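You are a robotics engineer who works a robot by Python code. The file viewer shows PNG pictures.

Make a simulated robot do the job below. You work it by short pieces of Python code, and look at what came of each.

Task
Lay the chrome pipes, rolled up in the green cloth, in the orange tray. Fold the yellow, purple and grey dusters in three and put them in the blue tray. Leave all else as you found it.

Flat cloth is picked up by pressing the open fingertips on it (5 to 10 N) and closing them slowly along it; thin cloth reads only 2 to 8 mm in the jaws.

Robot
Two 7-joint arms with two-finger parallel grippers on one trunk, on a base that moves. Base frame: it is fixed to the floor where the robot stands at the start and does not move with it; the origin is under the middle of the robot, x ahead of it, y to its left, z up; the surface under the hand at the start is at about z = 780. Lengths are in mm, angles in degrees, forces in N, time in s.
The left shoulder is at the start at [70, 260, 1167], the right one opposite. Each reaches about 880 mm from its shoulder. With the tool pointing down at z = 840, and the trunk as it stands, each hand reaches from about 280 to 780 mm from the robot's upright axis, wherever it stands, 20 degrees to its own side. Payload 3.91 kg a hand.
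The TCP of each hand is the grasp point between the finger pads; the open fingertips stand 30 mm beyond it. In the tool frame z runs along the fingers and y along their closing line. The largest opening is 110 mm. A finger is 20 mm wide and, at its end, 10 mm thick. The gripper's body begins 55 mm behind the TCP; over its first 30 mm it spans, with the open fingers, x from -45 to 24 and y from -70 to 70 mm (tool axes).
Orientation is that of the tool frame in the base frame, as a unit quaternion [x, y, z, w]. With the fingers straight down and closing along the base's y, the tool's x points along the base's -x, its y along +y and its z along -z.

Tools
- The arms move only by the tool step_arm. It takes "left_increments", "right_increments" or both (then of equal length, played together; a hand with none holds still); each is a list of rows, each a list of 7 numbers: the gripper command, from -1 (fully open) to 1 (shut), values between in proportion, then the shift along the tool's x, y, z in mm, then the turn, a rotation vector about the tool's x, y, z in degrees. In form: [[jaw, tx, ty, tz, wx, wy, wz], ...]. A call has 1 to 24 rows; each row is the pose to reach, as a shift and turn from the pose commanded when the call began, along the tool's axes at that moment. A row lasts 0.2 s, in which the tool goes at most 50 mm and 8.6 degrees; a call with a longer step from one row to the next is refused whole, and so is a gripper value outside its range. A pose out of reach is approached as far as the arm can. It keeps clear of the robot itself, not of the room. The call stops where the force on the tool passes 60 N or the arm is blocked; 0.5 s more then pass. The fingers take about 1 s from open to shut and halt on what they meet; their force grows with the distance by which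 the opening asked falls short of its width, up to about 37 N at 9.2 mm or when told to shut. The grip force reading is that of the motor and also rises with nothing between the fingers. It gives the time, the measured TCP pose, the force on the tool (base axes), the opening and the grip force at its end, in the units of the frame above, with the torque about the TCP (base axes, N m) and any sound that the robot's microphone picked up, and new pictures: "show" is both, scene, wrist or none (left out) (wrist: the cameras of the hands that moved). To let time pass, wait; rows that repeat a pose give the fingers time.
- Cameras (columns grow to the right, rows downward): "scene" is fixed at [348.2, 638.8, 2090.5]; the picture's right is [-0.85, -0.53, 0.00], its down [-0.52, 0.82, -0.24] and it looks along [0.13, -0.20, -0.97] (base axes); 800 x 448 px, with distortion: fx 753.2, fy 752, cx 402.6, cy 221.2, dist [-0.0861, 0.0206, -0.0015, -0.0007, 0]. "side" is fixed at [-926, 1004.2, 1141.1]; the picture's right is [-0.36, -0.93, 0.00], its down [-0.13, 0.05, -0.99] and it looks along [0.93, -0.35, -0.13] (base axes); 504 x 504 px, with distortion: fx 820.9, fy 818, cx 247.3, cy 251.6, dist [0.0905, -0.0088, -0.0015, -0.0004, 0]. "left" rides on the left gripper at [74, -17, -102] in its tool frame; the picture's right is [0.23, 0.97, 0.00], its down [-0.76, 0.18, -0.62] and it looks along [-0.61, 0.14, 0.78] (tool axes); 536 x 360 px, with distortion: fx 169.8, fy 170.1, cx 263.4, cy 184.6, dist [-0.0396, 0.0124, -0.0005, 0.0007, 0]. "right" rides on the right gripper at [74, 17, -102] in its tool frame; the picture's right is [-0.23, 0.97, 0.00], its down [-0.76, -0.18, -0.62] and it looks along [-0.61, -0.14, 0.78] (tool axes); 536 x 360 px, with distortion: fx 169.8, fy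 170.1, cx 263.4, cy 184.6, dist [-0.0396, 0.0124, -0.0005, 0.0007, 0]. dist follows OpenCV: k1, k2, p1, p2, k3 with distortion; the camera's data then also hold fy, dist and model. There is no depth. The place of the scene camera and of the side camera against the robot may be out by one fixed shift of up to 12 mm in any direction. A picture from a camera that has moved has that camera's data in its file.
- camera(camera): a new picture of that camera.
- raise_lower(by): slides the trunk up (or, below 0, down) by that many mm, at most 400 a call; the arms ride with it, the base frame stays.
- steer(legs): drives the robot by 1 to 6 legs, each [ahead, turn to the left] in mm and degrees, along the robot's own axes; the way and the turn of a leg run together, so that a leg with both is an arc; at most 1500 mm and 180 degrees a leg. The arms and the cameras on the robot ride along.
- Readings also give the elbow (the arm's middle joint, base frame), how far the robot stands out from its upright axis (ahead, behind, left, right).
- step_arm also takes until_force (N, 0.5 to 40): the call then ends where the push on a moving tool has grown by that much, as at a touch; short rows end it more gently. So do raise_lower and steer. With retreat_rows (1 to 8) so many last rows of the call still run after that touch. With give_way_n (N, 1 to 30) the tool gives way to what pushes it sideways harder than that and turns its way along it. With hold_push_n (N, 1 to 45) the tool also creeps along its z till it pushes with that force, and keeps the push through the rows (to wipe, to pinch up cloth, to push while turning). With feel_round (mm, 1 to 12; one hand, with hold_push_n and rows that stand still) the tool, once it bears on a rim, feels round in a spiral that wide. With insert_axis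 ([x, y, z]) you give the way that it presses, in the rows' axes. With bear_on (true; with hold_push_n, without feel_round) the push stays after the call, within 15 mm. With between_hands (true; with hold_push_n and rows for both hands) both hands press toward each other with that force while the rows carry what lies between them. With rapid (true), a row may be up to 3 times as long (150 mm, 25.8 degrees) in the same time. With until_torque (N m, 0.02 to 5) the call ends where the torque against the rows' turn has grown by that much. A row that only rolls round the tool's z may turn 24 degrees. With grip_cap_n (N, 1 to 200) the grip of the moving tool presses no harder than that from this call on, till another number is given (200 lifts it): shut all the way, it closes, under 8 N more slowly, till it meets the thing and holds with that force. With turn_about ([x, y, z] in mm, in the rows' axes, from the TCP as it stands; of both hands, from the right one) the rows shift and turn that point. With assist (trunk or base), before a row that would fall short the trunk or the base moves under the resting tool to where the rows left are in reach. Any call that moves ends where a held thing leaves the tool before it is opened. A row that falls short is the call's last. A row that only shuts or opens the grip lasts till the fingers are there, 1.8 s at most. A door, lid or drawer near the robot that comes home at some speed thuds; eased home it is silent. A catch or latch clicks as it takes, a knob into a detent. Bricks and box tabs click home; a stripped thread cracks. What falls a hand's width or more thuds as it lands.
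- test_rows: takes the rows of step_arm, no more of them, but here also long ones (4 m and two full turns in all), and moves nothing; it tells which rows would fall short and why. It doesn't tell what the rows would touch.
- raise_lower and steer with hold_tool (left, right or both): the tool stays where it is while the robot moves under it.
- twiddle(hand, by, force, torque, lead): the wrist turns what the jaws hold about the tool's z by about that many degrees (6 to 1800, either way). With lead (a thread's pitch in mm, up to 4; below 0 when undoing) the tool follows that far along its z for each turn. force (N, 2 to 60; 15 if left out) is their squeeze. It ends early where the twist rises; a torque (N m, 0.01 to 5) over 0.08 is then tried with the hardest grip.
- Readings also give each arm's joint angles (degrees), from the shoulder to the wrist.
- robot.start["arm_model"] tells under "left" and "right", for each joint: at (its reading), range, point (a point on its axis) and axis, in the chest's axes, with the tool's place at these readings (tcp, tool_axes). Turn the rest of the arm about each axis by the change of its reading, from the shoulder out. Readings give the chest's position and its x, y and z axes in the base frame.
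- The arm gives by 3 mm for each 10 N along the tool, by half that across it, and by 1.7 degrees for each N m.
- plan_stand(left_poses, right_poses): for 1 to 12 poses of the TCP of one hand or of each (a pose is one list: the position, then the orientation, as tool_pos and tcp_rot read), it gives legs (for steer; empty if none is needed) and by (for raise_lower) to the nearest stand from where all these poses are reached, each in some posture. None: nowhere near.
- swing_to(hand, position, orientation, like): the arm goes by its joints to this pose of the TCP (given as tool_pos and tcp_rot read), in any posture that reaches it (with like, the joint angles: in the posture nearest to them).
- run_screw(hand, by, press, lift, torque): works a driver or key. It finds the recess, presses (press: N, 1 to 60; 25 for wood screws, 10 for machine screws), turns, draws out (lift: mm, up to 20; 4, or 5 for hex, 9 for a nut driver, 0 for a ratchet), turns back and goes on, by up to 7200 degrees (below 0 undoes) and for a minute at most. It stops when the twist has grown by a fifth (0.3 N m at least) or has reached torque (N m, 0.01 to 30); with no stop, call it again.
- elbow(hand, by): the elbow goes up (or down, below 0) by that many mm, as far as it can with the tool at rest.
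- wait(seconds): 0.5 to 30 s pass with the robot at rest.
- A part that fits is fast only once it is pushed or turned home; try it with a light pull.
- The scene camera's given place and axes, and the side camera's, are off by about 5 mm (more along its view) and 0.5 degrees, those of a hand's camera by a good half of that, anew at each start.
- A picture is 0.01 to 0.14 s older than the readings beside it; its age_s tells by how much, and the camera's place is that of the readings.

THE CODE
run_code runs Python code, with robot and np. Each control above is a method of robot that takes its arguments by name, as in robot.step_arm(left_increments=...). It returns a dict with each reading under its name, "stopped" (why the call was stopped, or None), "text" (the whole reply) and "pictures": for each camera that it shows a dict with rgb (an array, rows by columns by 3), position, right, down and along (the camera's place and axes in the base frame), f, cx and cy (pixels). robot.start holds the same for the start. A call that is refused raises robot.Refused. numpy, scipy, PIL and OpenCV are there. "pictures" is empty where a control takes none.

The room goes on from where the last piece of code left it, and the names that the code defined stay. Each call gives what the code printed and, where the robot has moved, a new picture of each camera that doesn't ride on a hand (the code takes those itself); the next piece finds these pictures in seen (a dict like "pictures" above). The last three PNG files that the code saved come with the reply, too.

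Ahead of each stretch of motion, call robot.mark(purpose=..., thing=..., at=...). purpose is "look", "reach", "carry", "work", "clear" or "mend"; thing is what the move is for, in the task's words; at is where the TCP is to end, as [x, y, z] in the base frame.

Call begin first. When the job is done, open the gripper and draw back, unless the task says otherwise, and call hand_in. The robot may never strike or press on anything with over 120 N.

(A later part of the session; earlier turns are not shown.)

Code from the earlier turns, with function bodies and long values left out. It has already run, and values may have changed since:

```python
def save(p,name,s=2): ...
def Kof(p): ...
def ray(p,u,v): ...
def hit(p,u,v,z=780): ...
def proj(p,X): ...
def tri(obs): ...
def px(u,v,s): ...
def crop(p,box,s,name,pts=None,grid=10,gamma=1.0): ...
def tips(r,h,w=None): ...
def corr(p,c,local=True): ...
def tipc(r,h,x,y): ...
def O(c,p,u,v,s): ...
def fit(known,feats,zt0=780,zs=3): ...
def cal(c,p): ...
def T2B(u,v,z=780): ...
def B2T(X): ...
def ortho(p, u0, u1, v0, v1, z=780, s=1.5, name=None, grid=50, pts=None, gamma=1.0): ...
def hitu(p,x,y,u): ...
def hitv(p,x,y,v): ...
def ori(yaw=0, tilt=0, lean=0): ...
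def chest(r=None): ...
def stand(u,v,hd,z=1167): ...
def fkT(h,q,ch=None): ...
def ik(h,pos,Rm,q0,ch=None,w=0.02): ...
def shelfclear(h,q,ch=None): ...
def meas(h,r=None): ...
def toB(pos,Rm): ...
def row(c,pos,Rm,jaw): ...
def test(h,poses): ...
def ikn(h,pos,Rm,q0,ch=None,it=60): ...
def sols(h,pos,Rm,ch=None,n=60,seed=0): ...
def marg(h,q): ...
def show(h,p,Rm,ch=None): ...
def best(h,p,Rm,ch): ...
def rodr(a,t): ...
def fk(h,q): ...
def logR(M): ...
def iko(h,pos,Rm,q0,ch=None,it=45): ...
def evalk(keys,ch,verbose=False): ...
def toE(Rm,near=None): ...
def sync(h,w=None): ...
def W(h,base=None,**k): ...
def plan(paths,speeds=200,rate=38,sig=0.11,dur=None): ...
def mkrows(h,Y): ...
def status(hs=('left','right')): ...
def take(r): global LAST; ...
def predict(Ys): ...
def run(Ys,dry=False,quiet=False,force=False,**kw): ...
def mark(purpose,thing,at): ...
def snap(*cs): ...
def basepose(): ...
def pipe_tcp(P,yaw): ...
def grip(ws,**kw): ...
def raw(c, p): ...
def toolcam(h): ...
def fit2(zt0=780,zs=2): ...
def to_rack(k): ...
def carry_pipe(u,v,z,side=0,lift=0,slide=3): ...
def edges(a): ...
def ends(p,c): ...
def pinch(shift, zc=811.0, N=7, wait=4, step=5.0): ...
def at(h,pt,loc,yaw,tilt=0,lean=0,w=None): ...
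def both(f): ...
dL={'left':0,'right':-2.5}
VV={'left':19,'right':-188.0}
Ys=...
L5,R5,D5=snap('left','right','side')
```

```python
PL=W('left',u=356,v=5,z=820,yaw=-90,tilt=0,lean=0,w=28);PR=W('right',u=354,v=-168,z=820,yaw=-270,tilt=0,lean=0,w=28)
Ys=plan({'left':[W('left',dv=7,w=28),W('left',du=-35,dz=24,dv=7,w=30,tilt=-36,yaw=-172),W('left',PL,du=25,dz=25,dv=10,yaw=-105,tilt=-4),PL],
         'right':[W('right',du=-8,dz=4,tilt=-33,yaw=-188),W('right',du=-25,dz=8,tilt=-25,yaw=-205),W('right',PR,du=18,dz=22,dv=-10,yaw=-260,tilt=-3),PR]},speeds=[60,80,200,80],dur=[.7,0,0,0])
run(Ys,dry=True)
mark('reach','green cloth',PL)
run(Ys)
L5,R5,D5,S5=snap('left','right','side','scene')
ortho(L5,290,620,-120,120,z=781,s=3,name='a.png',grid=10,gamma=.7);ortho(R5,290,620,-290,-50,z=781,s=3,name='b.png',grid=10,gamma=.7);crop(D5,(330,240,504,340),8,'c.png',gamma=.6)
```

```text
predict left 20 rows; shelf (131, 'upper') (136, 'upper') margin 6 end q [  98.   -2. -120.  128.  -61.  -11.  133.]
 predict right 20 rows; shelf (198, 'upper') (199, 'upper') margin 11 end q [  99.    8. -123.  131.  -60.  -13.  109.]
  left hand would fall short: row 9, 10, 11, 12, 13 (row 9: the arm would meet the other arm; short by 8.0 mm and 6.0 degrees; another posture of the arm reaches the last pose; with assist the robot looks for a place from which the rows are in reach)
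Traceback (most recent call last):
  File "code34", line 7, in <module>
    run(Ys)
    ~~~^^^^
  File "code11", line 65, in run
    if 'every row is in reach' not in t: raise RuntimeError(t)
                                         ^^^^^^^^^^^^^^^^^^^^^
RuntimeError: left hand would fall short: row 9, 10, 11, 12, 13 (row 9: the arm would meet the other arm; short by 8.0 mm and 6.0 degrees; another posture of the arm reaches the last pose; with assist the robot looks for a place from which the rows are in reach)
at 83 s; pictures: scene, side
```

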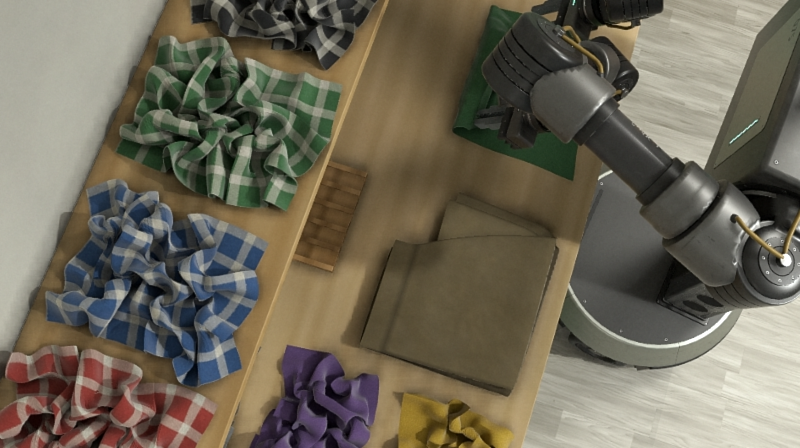

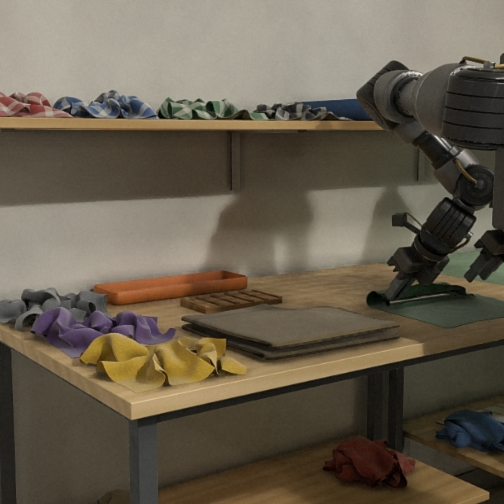

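```python
PL=W('left',u=356,v=10,z=820,yaw=-90,tilt=0,lean=0,w=28);PR=W('right',u=354,v=-172,z=820,yaw=-270,tilt=0,lean=0,w=28)
Ys=plan({'left':[W('left',dv=7,w=28),W('left',du=-25,dz=24,dv=9,w=30,tilt=-30),W('left',u=430,v=35,z=858,tilt=-3,yaw=-160,w=28),W('left',PL,du=15,dz=22,dv=8,yaw=-100),PL],
         'right':[W('right',du=-4,dz=4,dv=-8,tilt=-25),W('right',du=-20,dz=8,dv=-14,tilt=-8,yaw=-185),W('right',u=415,v=-200,z=855,tilt=0,yaw=-210,w=28),W('right',PR,du=12,dz=20,dv=-8,yaw=-262),PR]},speeds=[60,80,200,200,80],dur=[.7,0,0,0,0],rate=41)
run(Ys,dry=True)
mark('reach','green cloth',PL)
run(Ys)
L5,R5,D5,S5=snap('left','right','side','scene')
ortho(L5,290,620,-120,120,z=781,s=3,name='a.png',grid=10,gamma=.7);ortho(R5,290,620,-290,-50,z=781,s=3,name='b.png',grid=10,gamma=.7);crop(D5,(330,240,504,340),8,'c.png',gamma=.6)
```

```text
predict left 21 rows; shelf (131, 'upper') (135, 'upper') margin 6 end q [  98.   -2. -120.  129.  -60.  -12.  133.]
 predict right 21 rows; shelf (199, 'upper') (199, 'upper') margin 12 end q [  99.    9. -123.  131.  -60.  -13.  108.]
  every row is in reach
left at [356.8  10.  820.6] [-90.   -0.2  -0.7] w 28.6 gf 0.1 F [0.1 0.1 0.1] q [96, 0, -118, 128, -64, -11, 132] shelf (132, 'upper')
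right at [ 354.1 -172.1  820.5] [-269.7    0.2    0.3] w 29.1 gf 0.0 F [ 0.3  0.1 -0.2] q [95, 11, -118, 131, -65, -13, 107] shelf (207, 'upper')
at 88 s; pictures: scene, side, a.png, b.png, c.png
```

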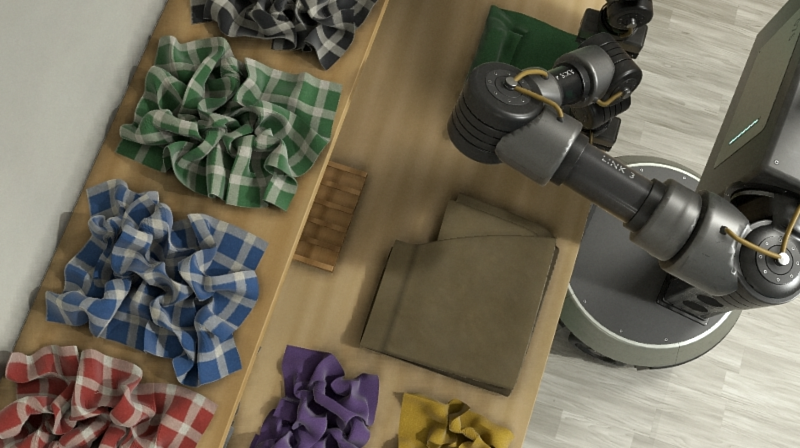

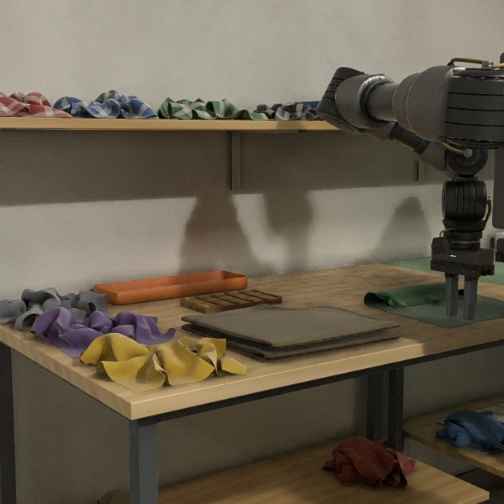

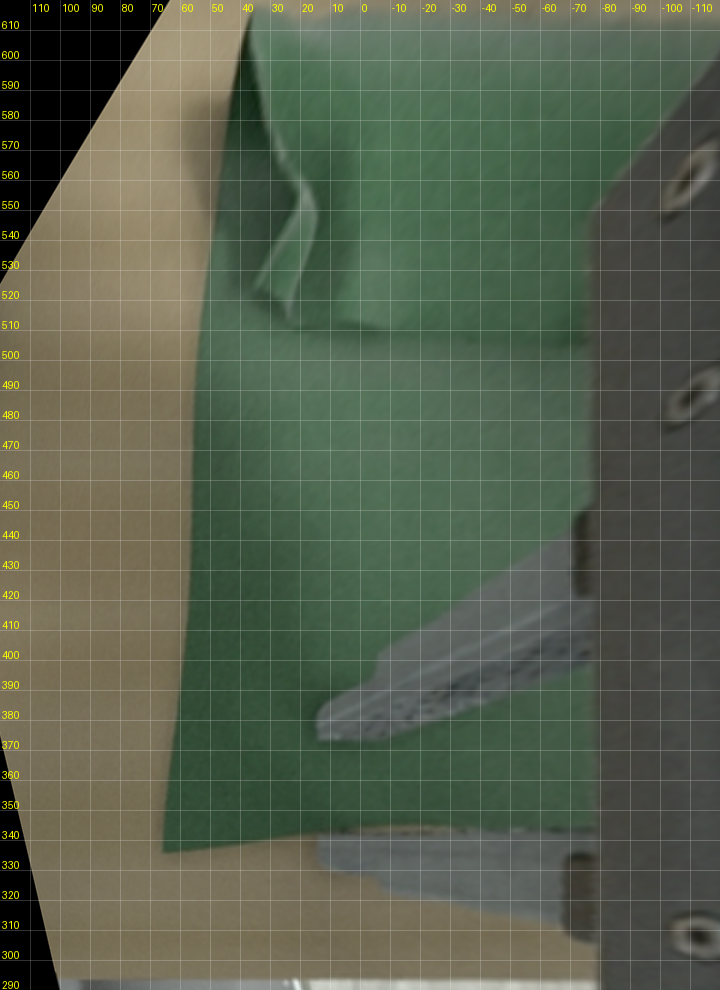

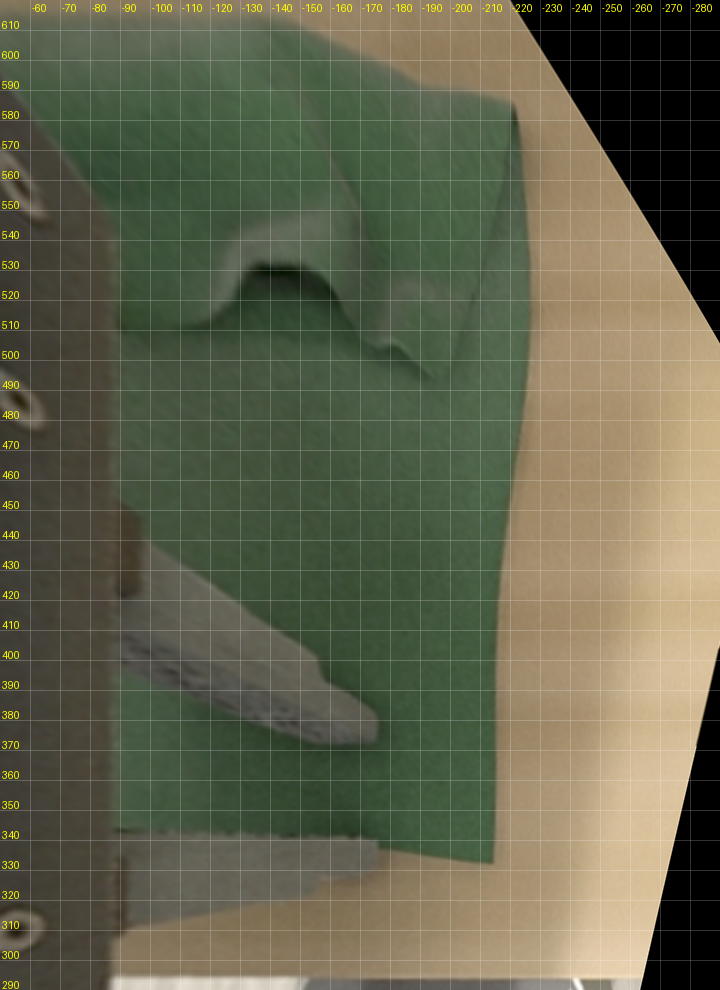

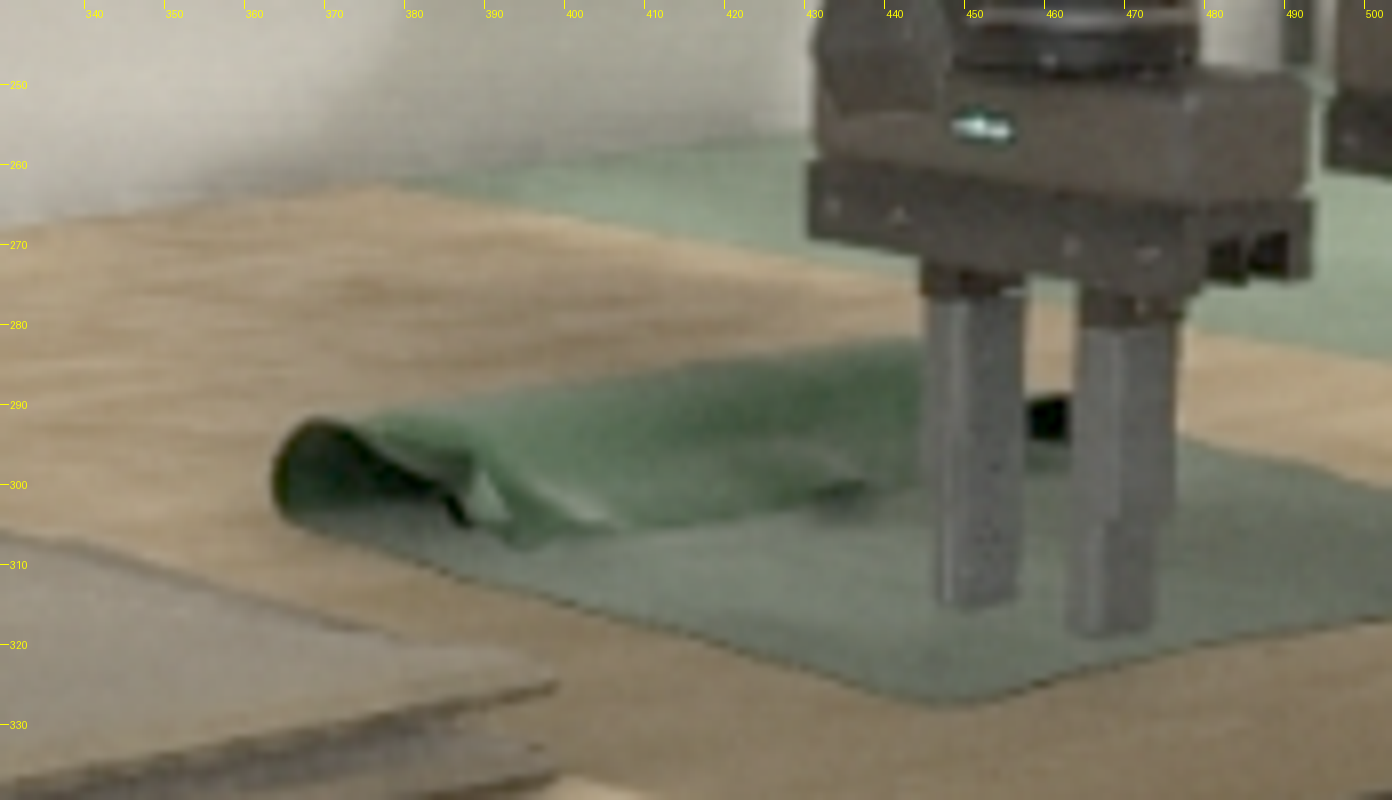

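```python
run(plan({'left':[W('left',u=361.5,z=814.5,w=28)],'right':[W('right',u=357.5,z=814.5,w=28)]},speeds=40),quiet=True)
mark('work','green cloth',W('left',du=12,z=811))
r=pinch({'left':(11,0),'right':(11,0)},step=4.7,wait=3)
L5,R5=snap('left','right')
crop(L5,(190,90,350,230),6,'a.png',gamma=.65);crop(R5,(180,90,340,230),6,'b.png',gamma=.65)
```

```text
left at [371.8   9.4 811.4] [-90.3  -0.1  -0.5] w 2.1 gf 36.4 F [-1.6 -0.4  6.5] q [95, 1, -118, 125, -63, -11, 127] shelf (131, 'upper')
right at [ 367.6 -171.7  811.9] [-269.5    0.     0.3] w 4.7 gf 7.0 F [-1.4  0.1  5.8] q [94, 12, -119, 127, -65, -13, 103] shelf (209, 'upper')
at 91 s; pictures: scene, side, a.png, b.png
```

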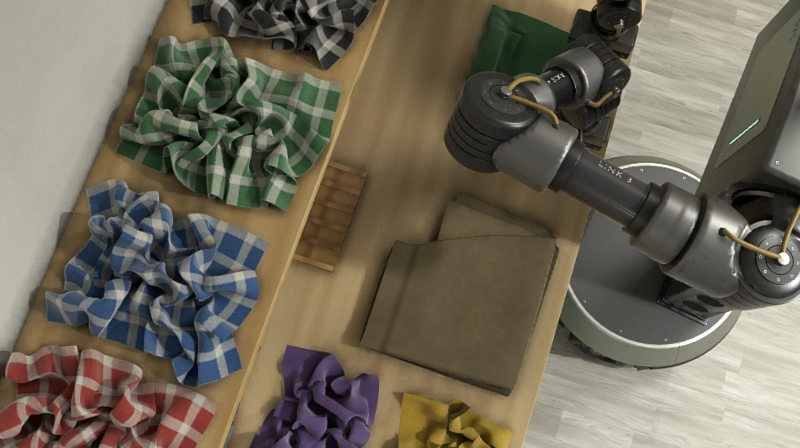

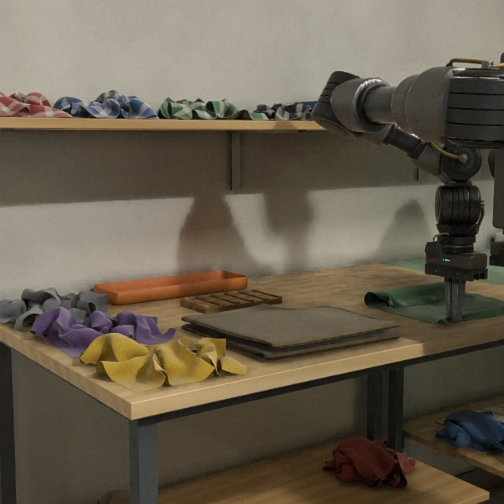

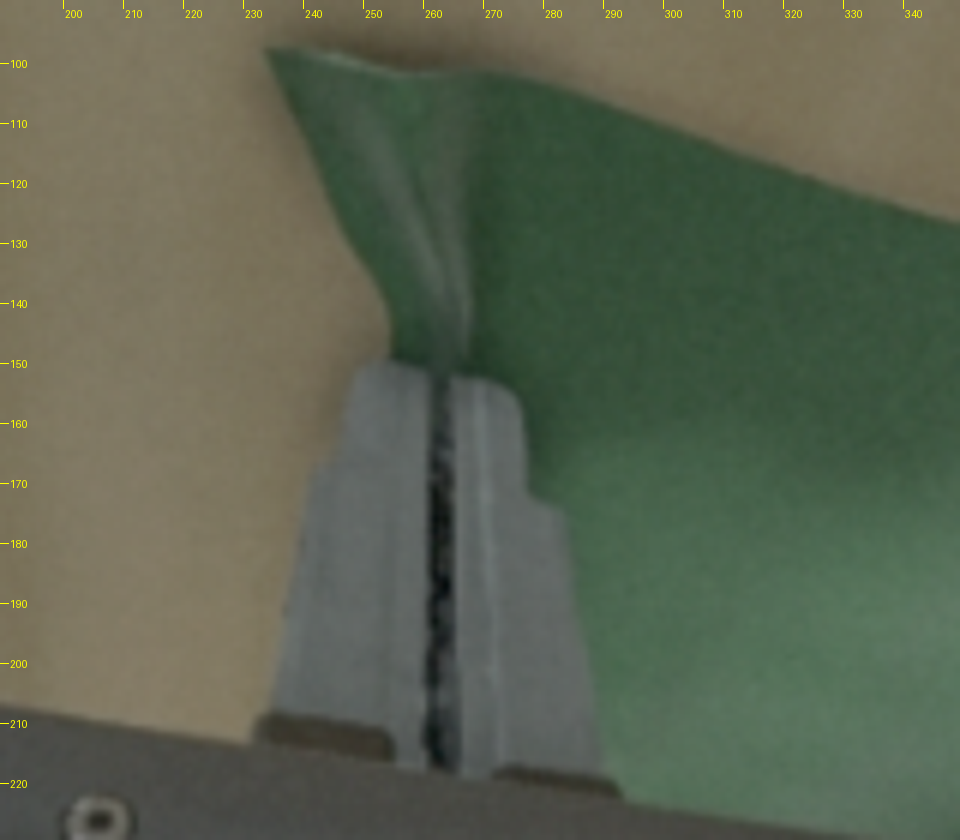

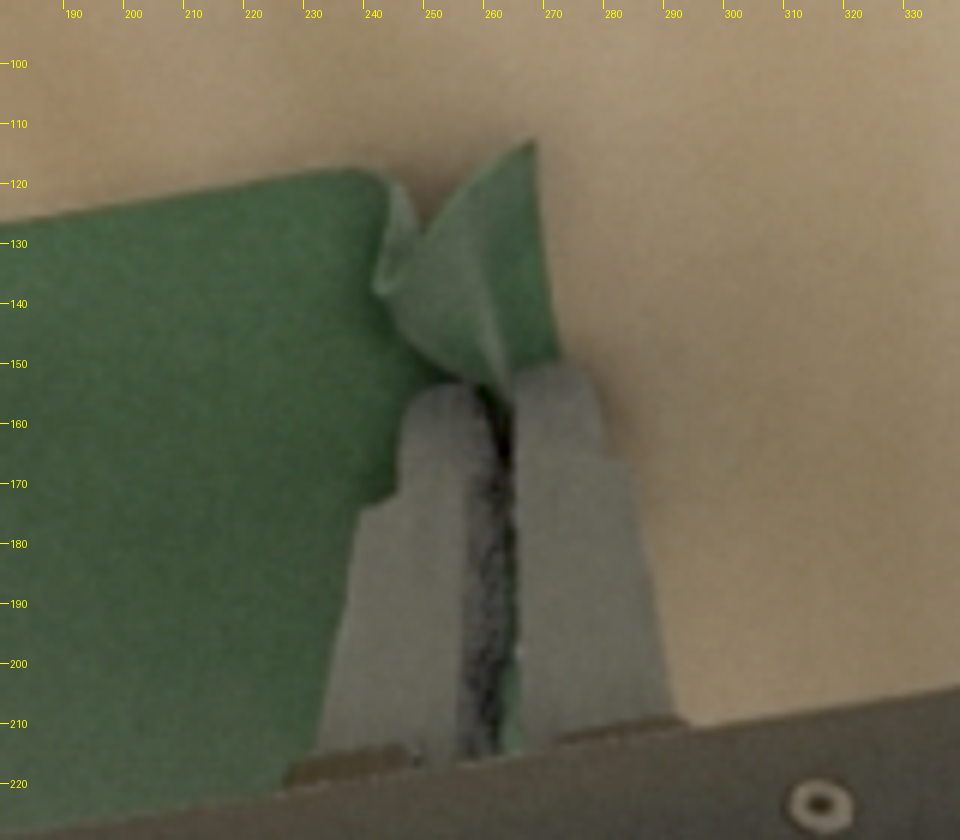

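```python
mark('work','green cloth',W('left',u=660,z=830))
run(plan(both(lambda h:[W(h,dz=3),W(h,dz=26,du=8)]),speeds=[10,50]))
L5,R5,D5=snap('left','right','side')
crop(L5,(190,90,350,230),6,'a.png',gamma=.65);crop(R5,(180,90,340,230),6,'b.png',gamma=.65);crop(D5,(330,240,504,340),8,'c.png',gamma=.6)
```

```text
left at [380.5   9.9 835.6] [-90.3  -0.1  -0.5] w 2.1 gf 37.0 F [-0.  -0.1 -0.3] q [98, 2, -116, 126, -64, -8, 128] shelf (130, 'upper')
right at [ 376.6 -172.3  835.1] [-269.5    0.1    0.4] w 2.1 gf 36.6 F [0.1 0.2 0. ] q [97, 12, -116, 128, -66, -9, 103] shelf (210, 'upper')
at 93 s; pictures: scene, side, a.png, b.png, c.png
```

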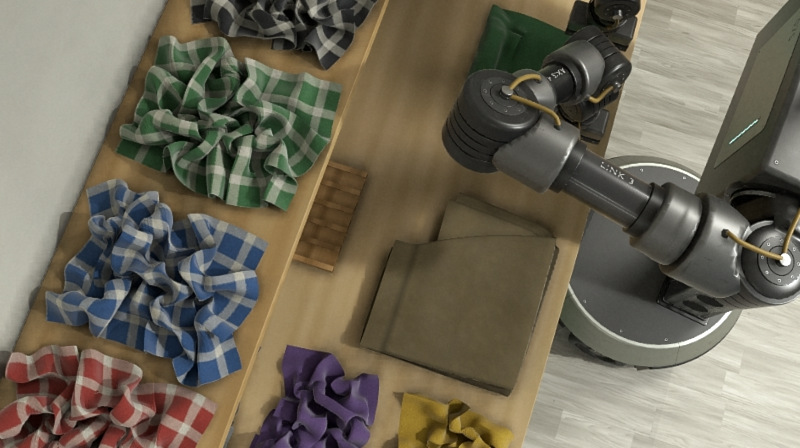

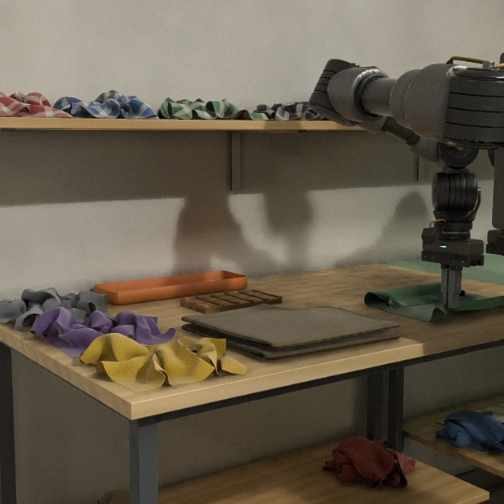

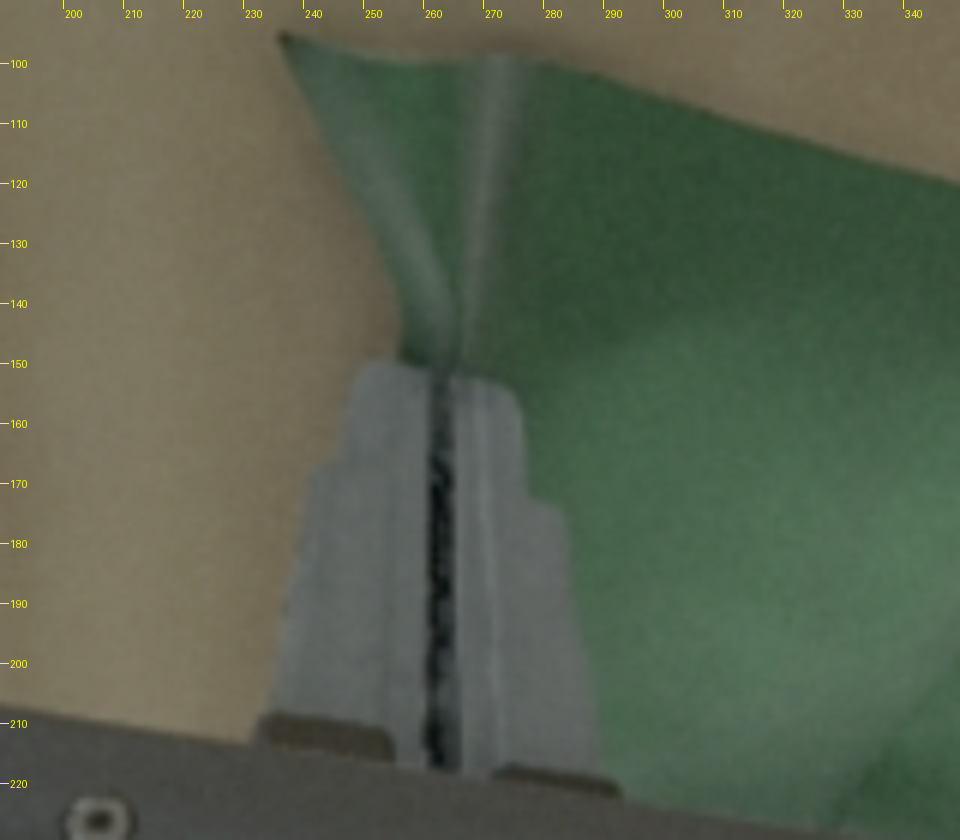

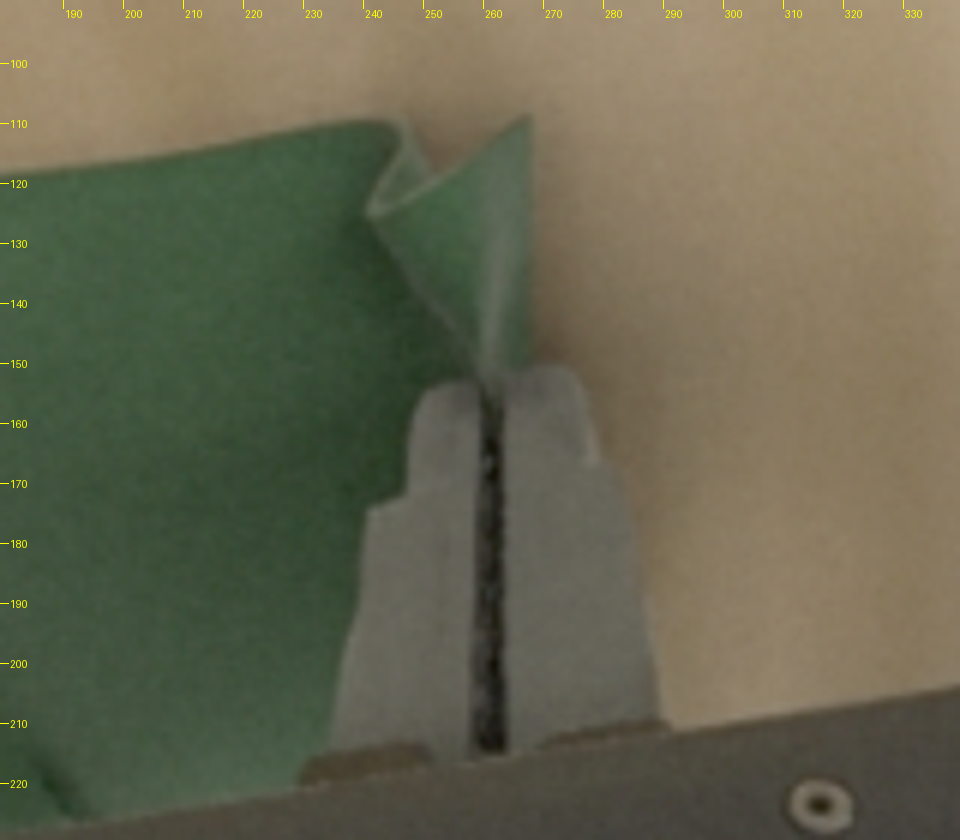

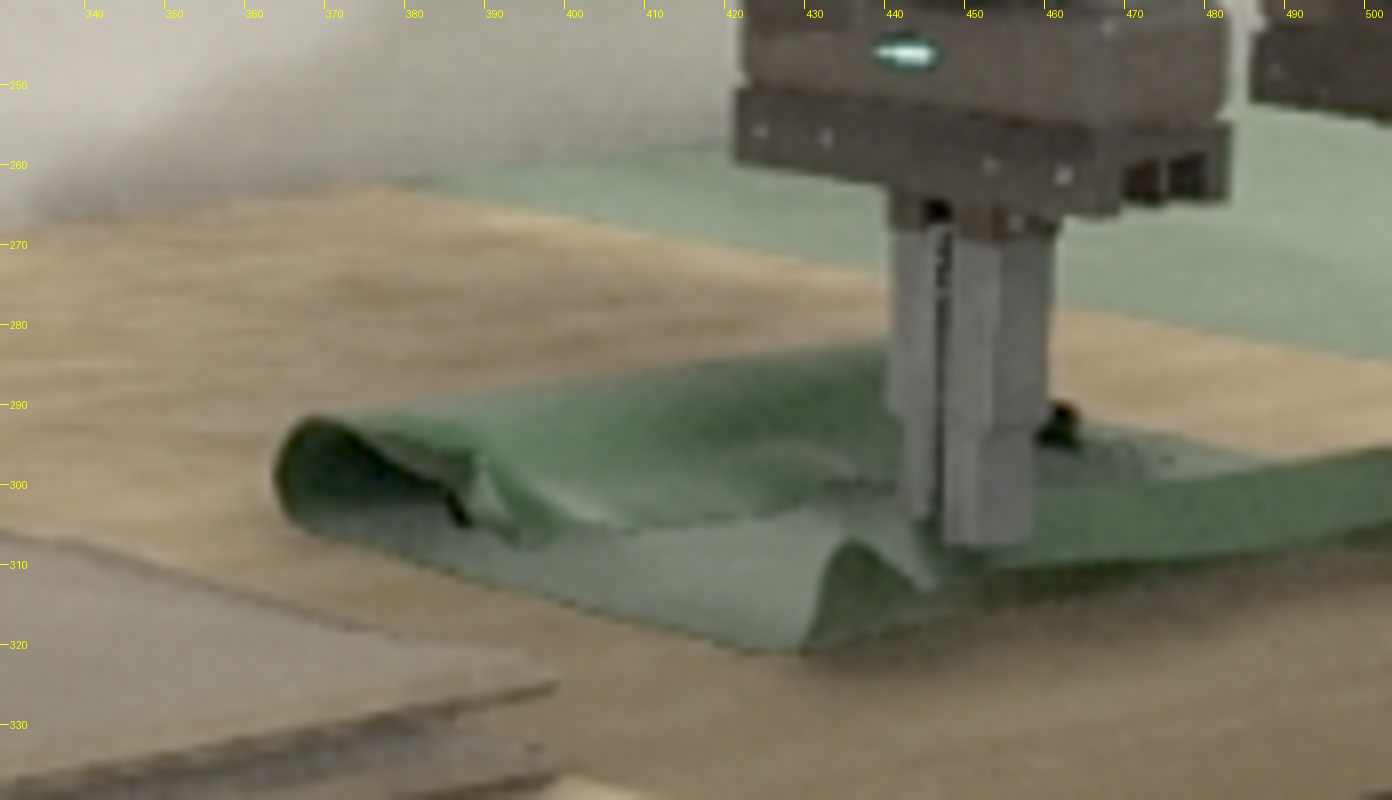

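```python
YW={'left':-90,'right':-270};SG={'left':1,'right':-1};VV={'left':10,'right':-172}
def tip(h,u,z,lean=0,w=None,v=None): return at(h,(u,VV[h] if v is None else v,z),(0,0,30),YW[h],0,SG[h]*lean,w)
Ys=plan(both(lambda h:[tip(h,430,880),tip(h,520,938,3),tip(h,595,912,10),tip(h,648,848,15),tip(h,668,806,15)]),speeds=[120,130,130,110,60])
run(Ys,dry=True);run(Ys)
L5,R5,D5=snap('left','right','side')
crop(L5,(60,40,400,260),4,'a.png',gamma=.65);crop(R5,(130,40,470,260),4,'b.png',gamma=.65);crop(D5,(320,240,480,330),9,'c.png',gamma=.6)
```

```text
predict left 21 rows; shelf (62, 'fore') (58, 'fore') margin 18 end q [  96.    7. -119.   78.  -61.   -3.   81.]
 predict right 21 rows; shelf (66, 'j5') (62, 'fore') margin 16 end q [  94.    5. -116.   70.  -59.   -1.   60.]
  every row is in reach
left at [661.   10.5 834.2] [-90.   -0.1  14.9] w 2.1 gf 36.7 F [-0.2 -2.3  0.3] q [98, 5, -125, 79, -56, 0, 84] shelf (62, 'j5')
right at [ 661.5 -172.9  833. ] [-270.     0.1  -14.9] w 2.1 gf 37.1 F [-0.3  2.5  0.3] q [96, 4, -122, 70, -55, 2, 62] shelf (64, 'fore')
at 97 s; pictures: scene, side, a.png, b.png, c.png
```

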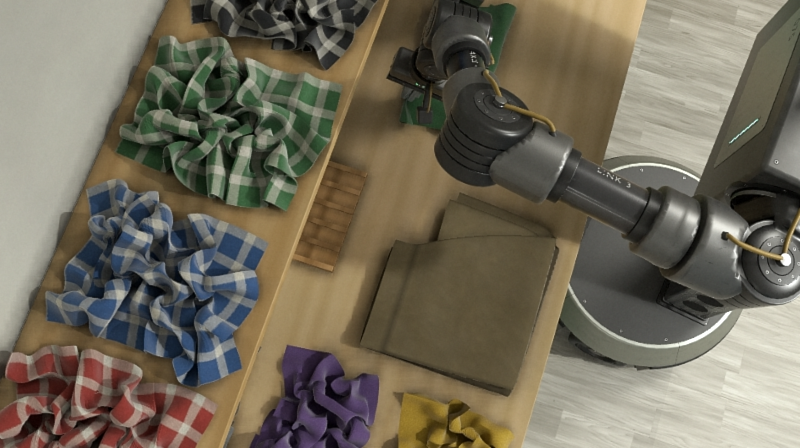

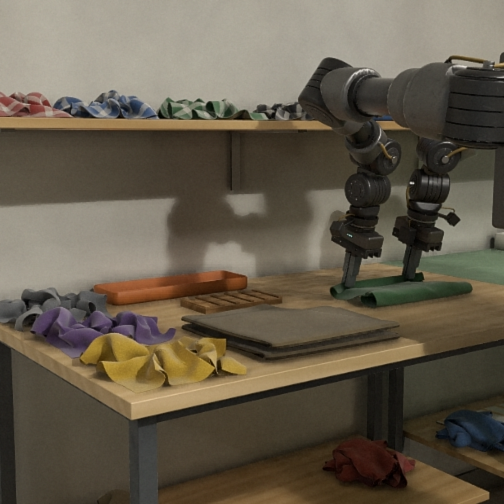

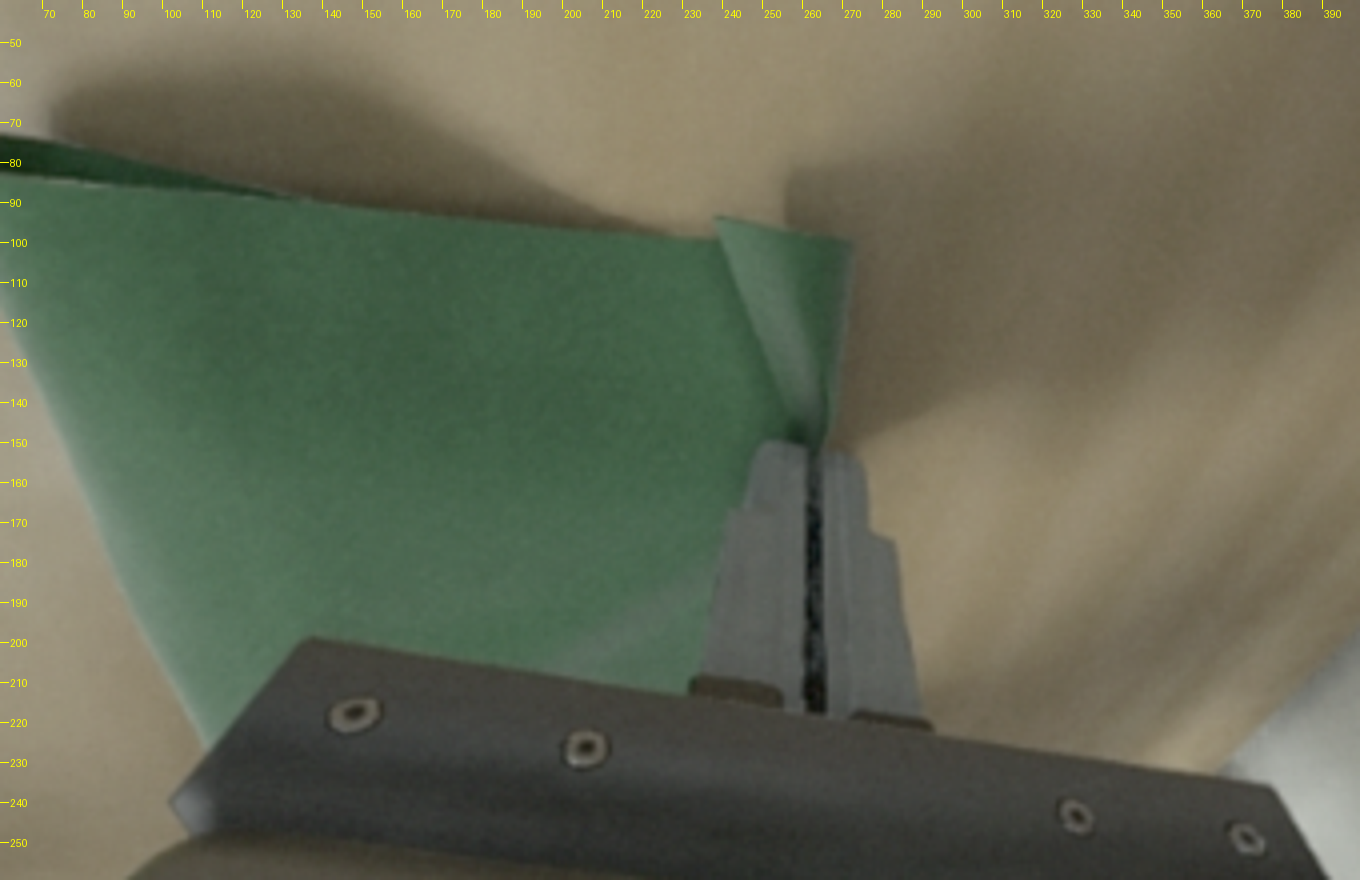

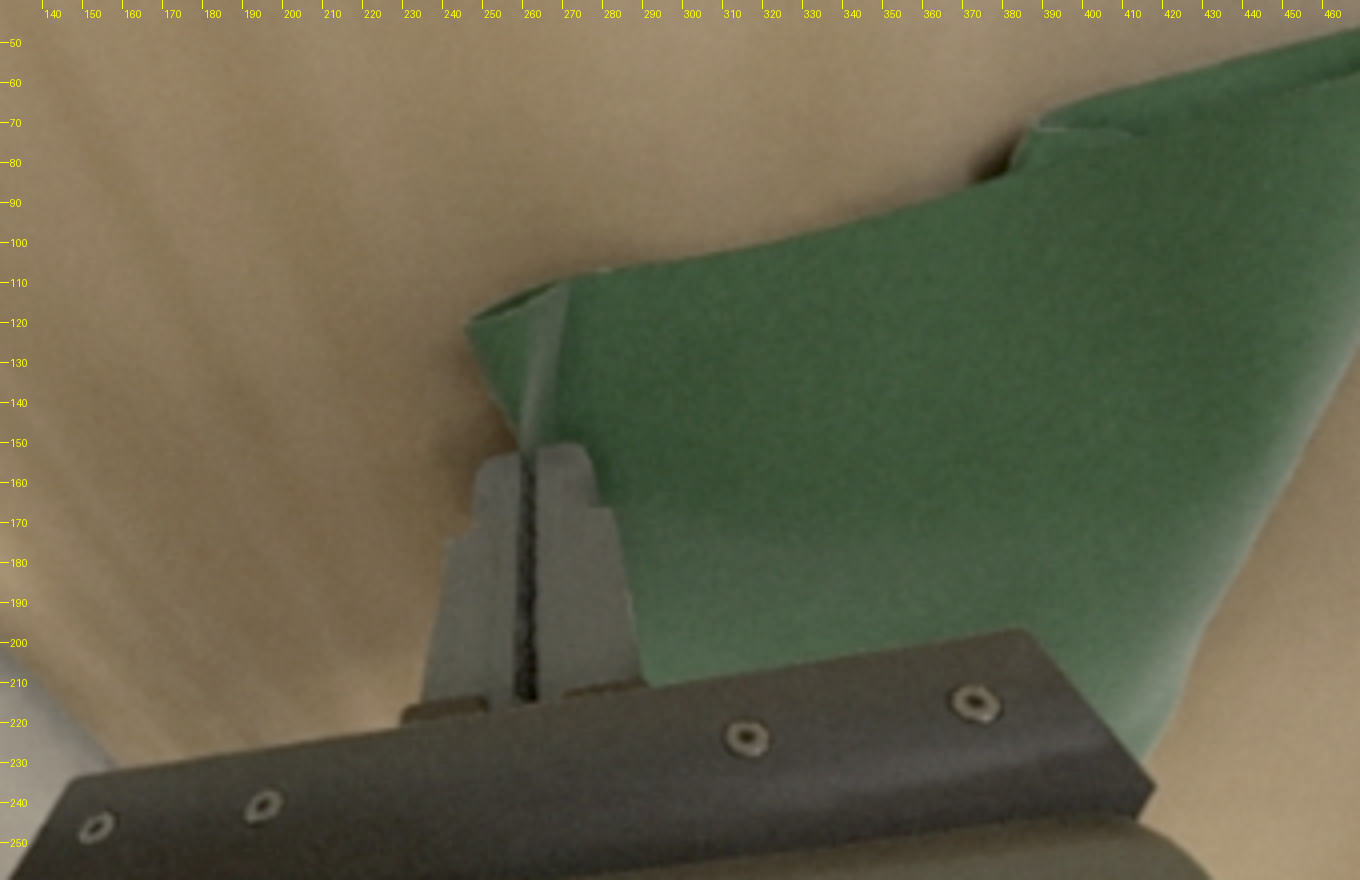

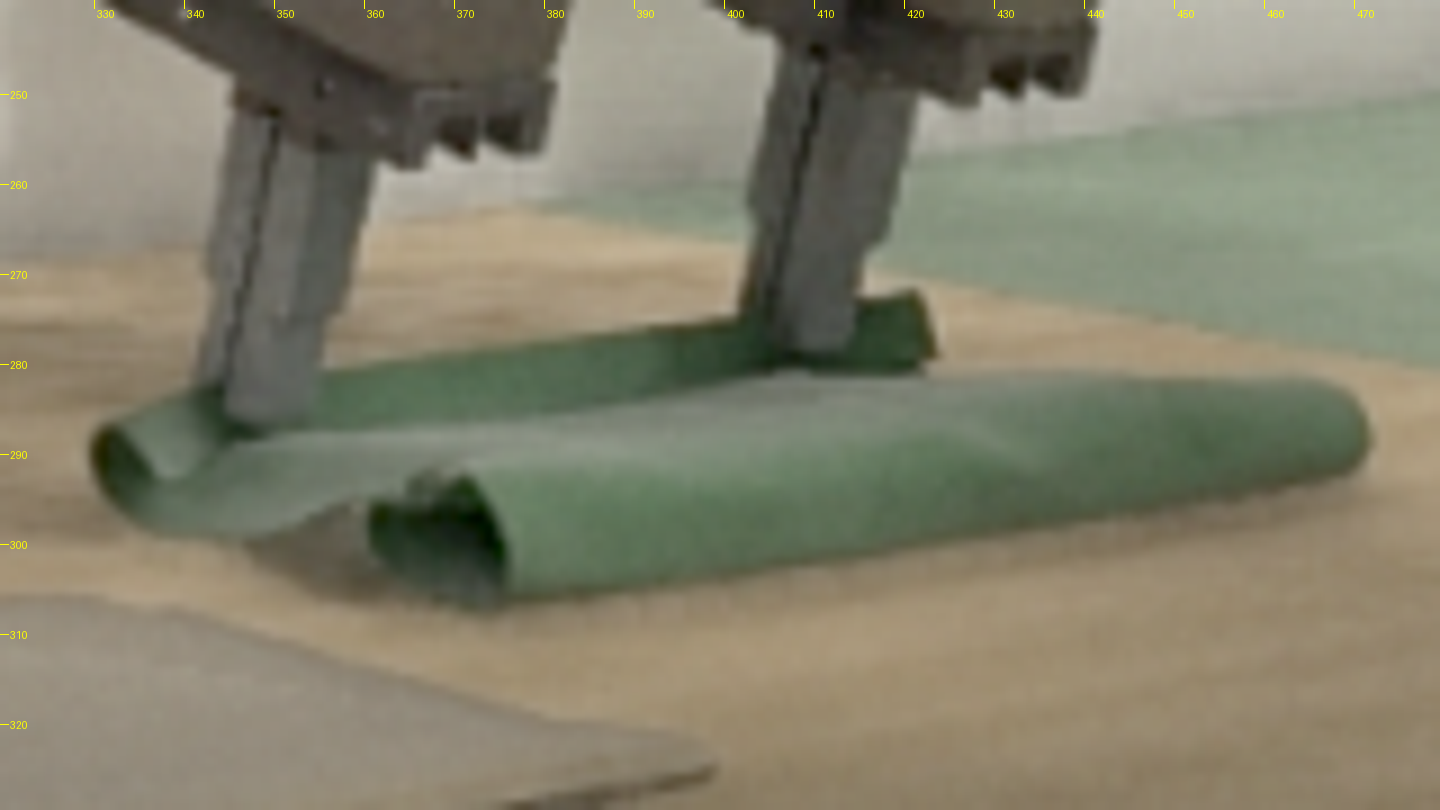

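```python
mark('clear','green cloth',tip('left',690,815,15))
Ys=plan(both(lambda h:[tip(h,670,793,15,v=VV[h]-SG[h]*1.5),tip(h,676,792,15,w=18,v=VV[h]-SG[h]*1.5),tip(h,694,797,17,w=22),tip(h,690,822,17,w=34)]),speeds=[40,40,50,70],dur=[0,.5,0,0])
run(Ys,dry=True);run(Ys)
L5,R5,D5,S5=snap('left','right','side','scene')
save(L5,'a.png',2);save(R5,'b.png',2);crop(D5,(310,240,480,330),9,'c.png',gamma=.6)
```

```text
predict left 10 rows; shelf (47, 'j5') (43, 'j5') margin 23 end q [  97.    6. -119.   75.  -61.   -3.   78.]
 predict right 10 rows; shelf (51, 'fore') (47, 'j5') margin 25 end q [  94.    4. -116.   65.  -59.   -0.   57.]
  every row is in reach
left at [682.4  11.4 850.2] [-90.   -0.2  16.8] w 33.8 gf 0.2 F [-0.1  0.  -0.2] q [98, 6, -122, 75, -59, -1, 80] shelf (44, 'j5')
right at [ 682.8 -173.4  849. ] [-270.     0.3  -16.7] w 33.8 gf 0.1 F [-0.1  0.4 -0.1] q [97, 2, -123, 66, -53, 5, 61] shelf (50, 'fore')
at 100 s; pictures: scene, side, a.png, b.png, c.png
```

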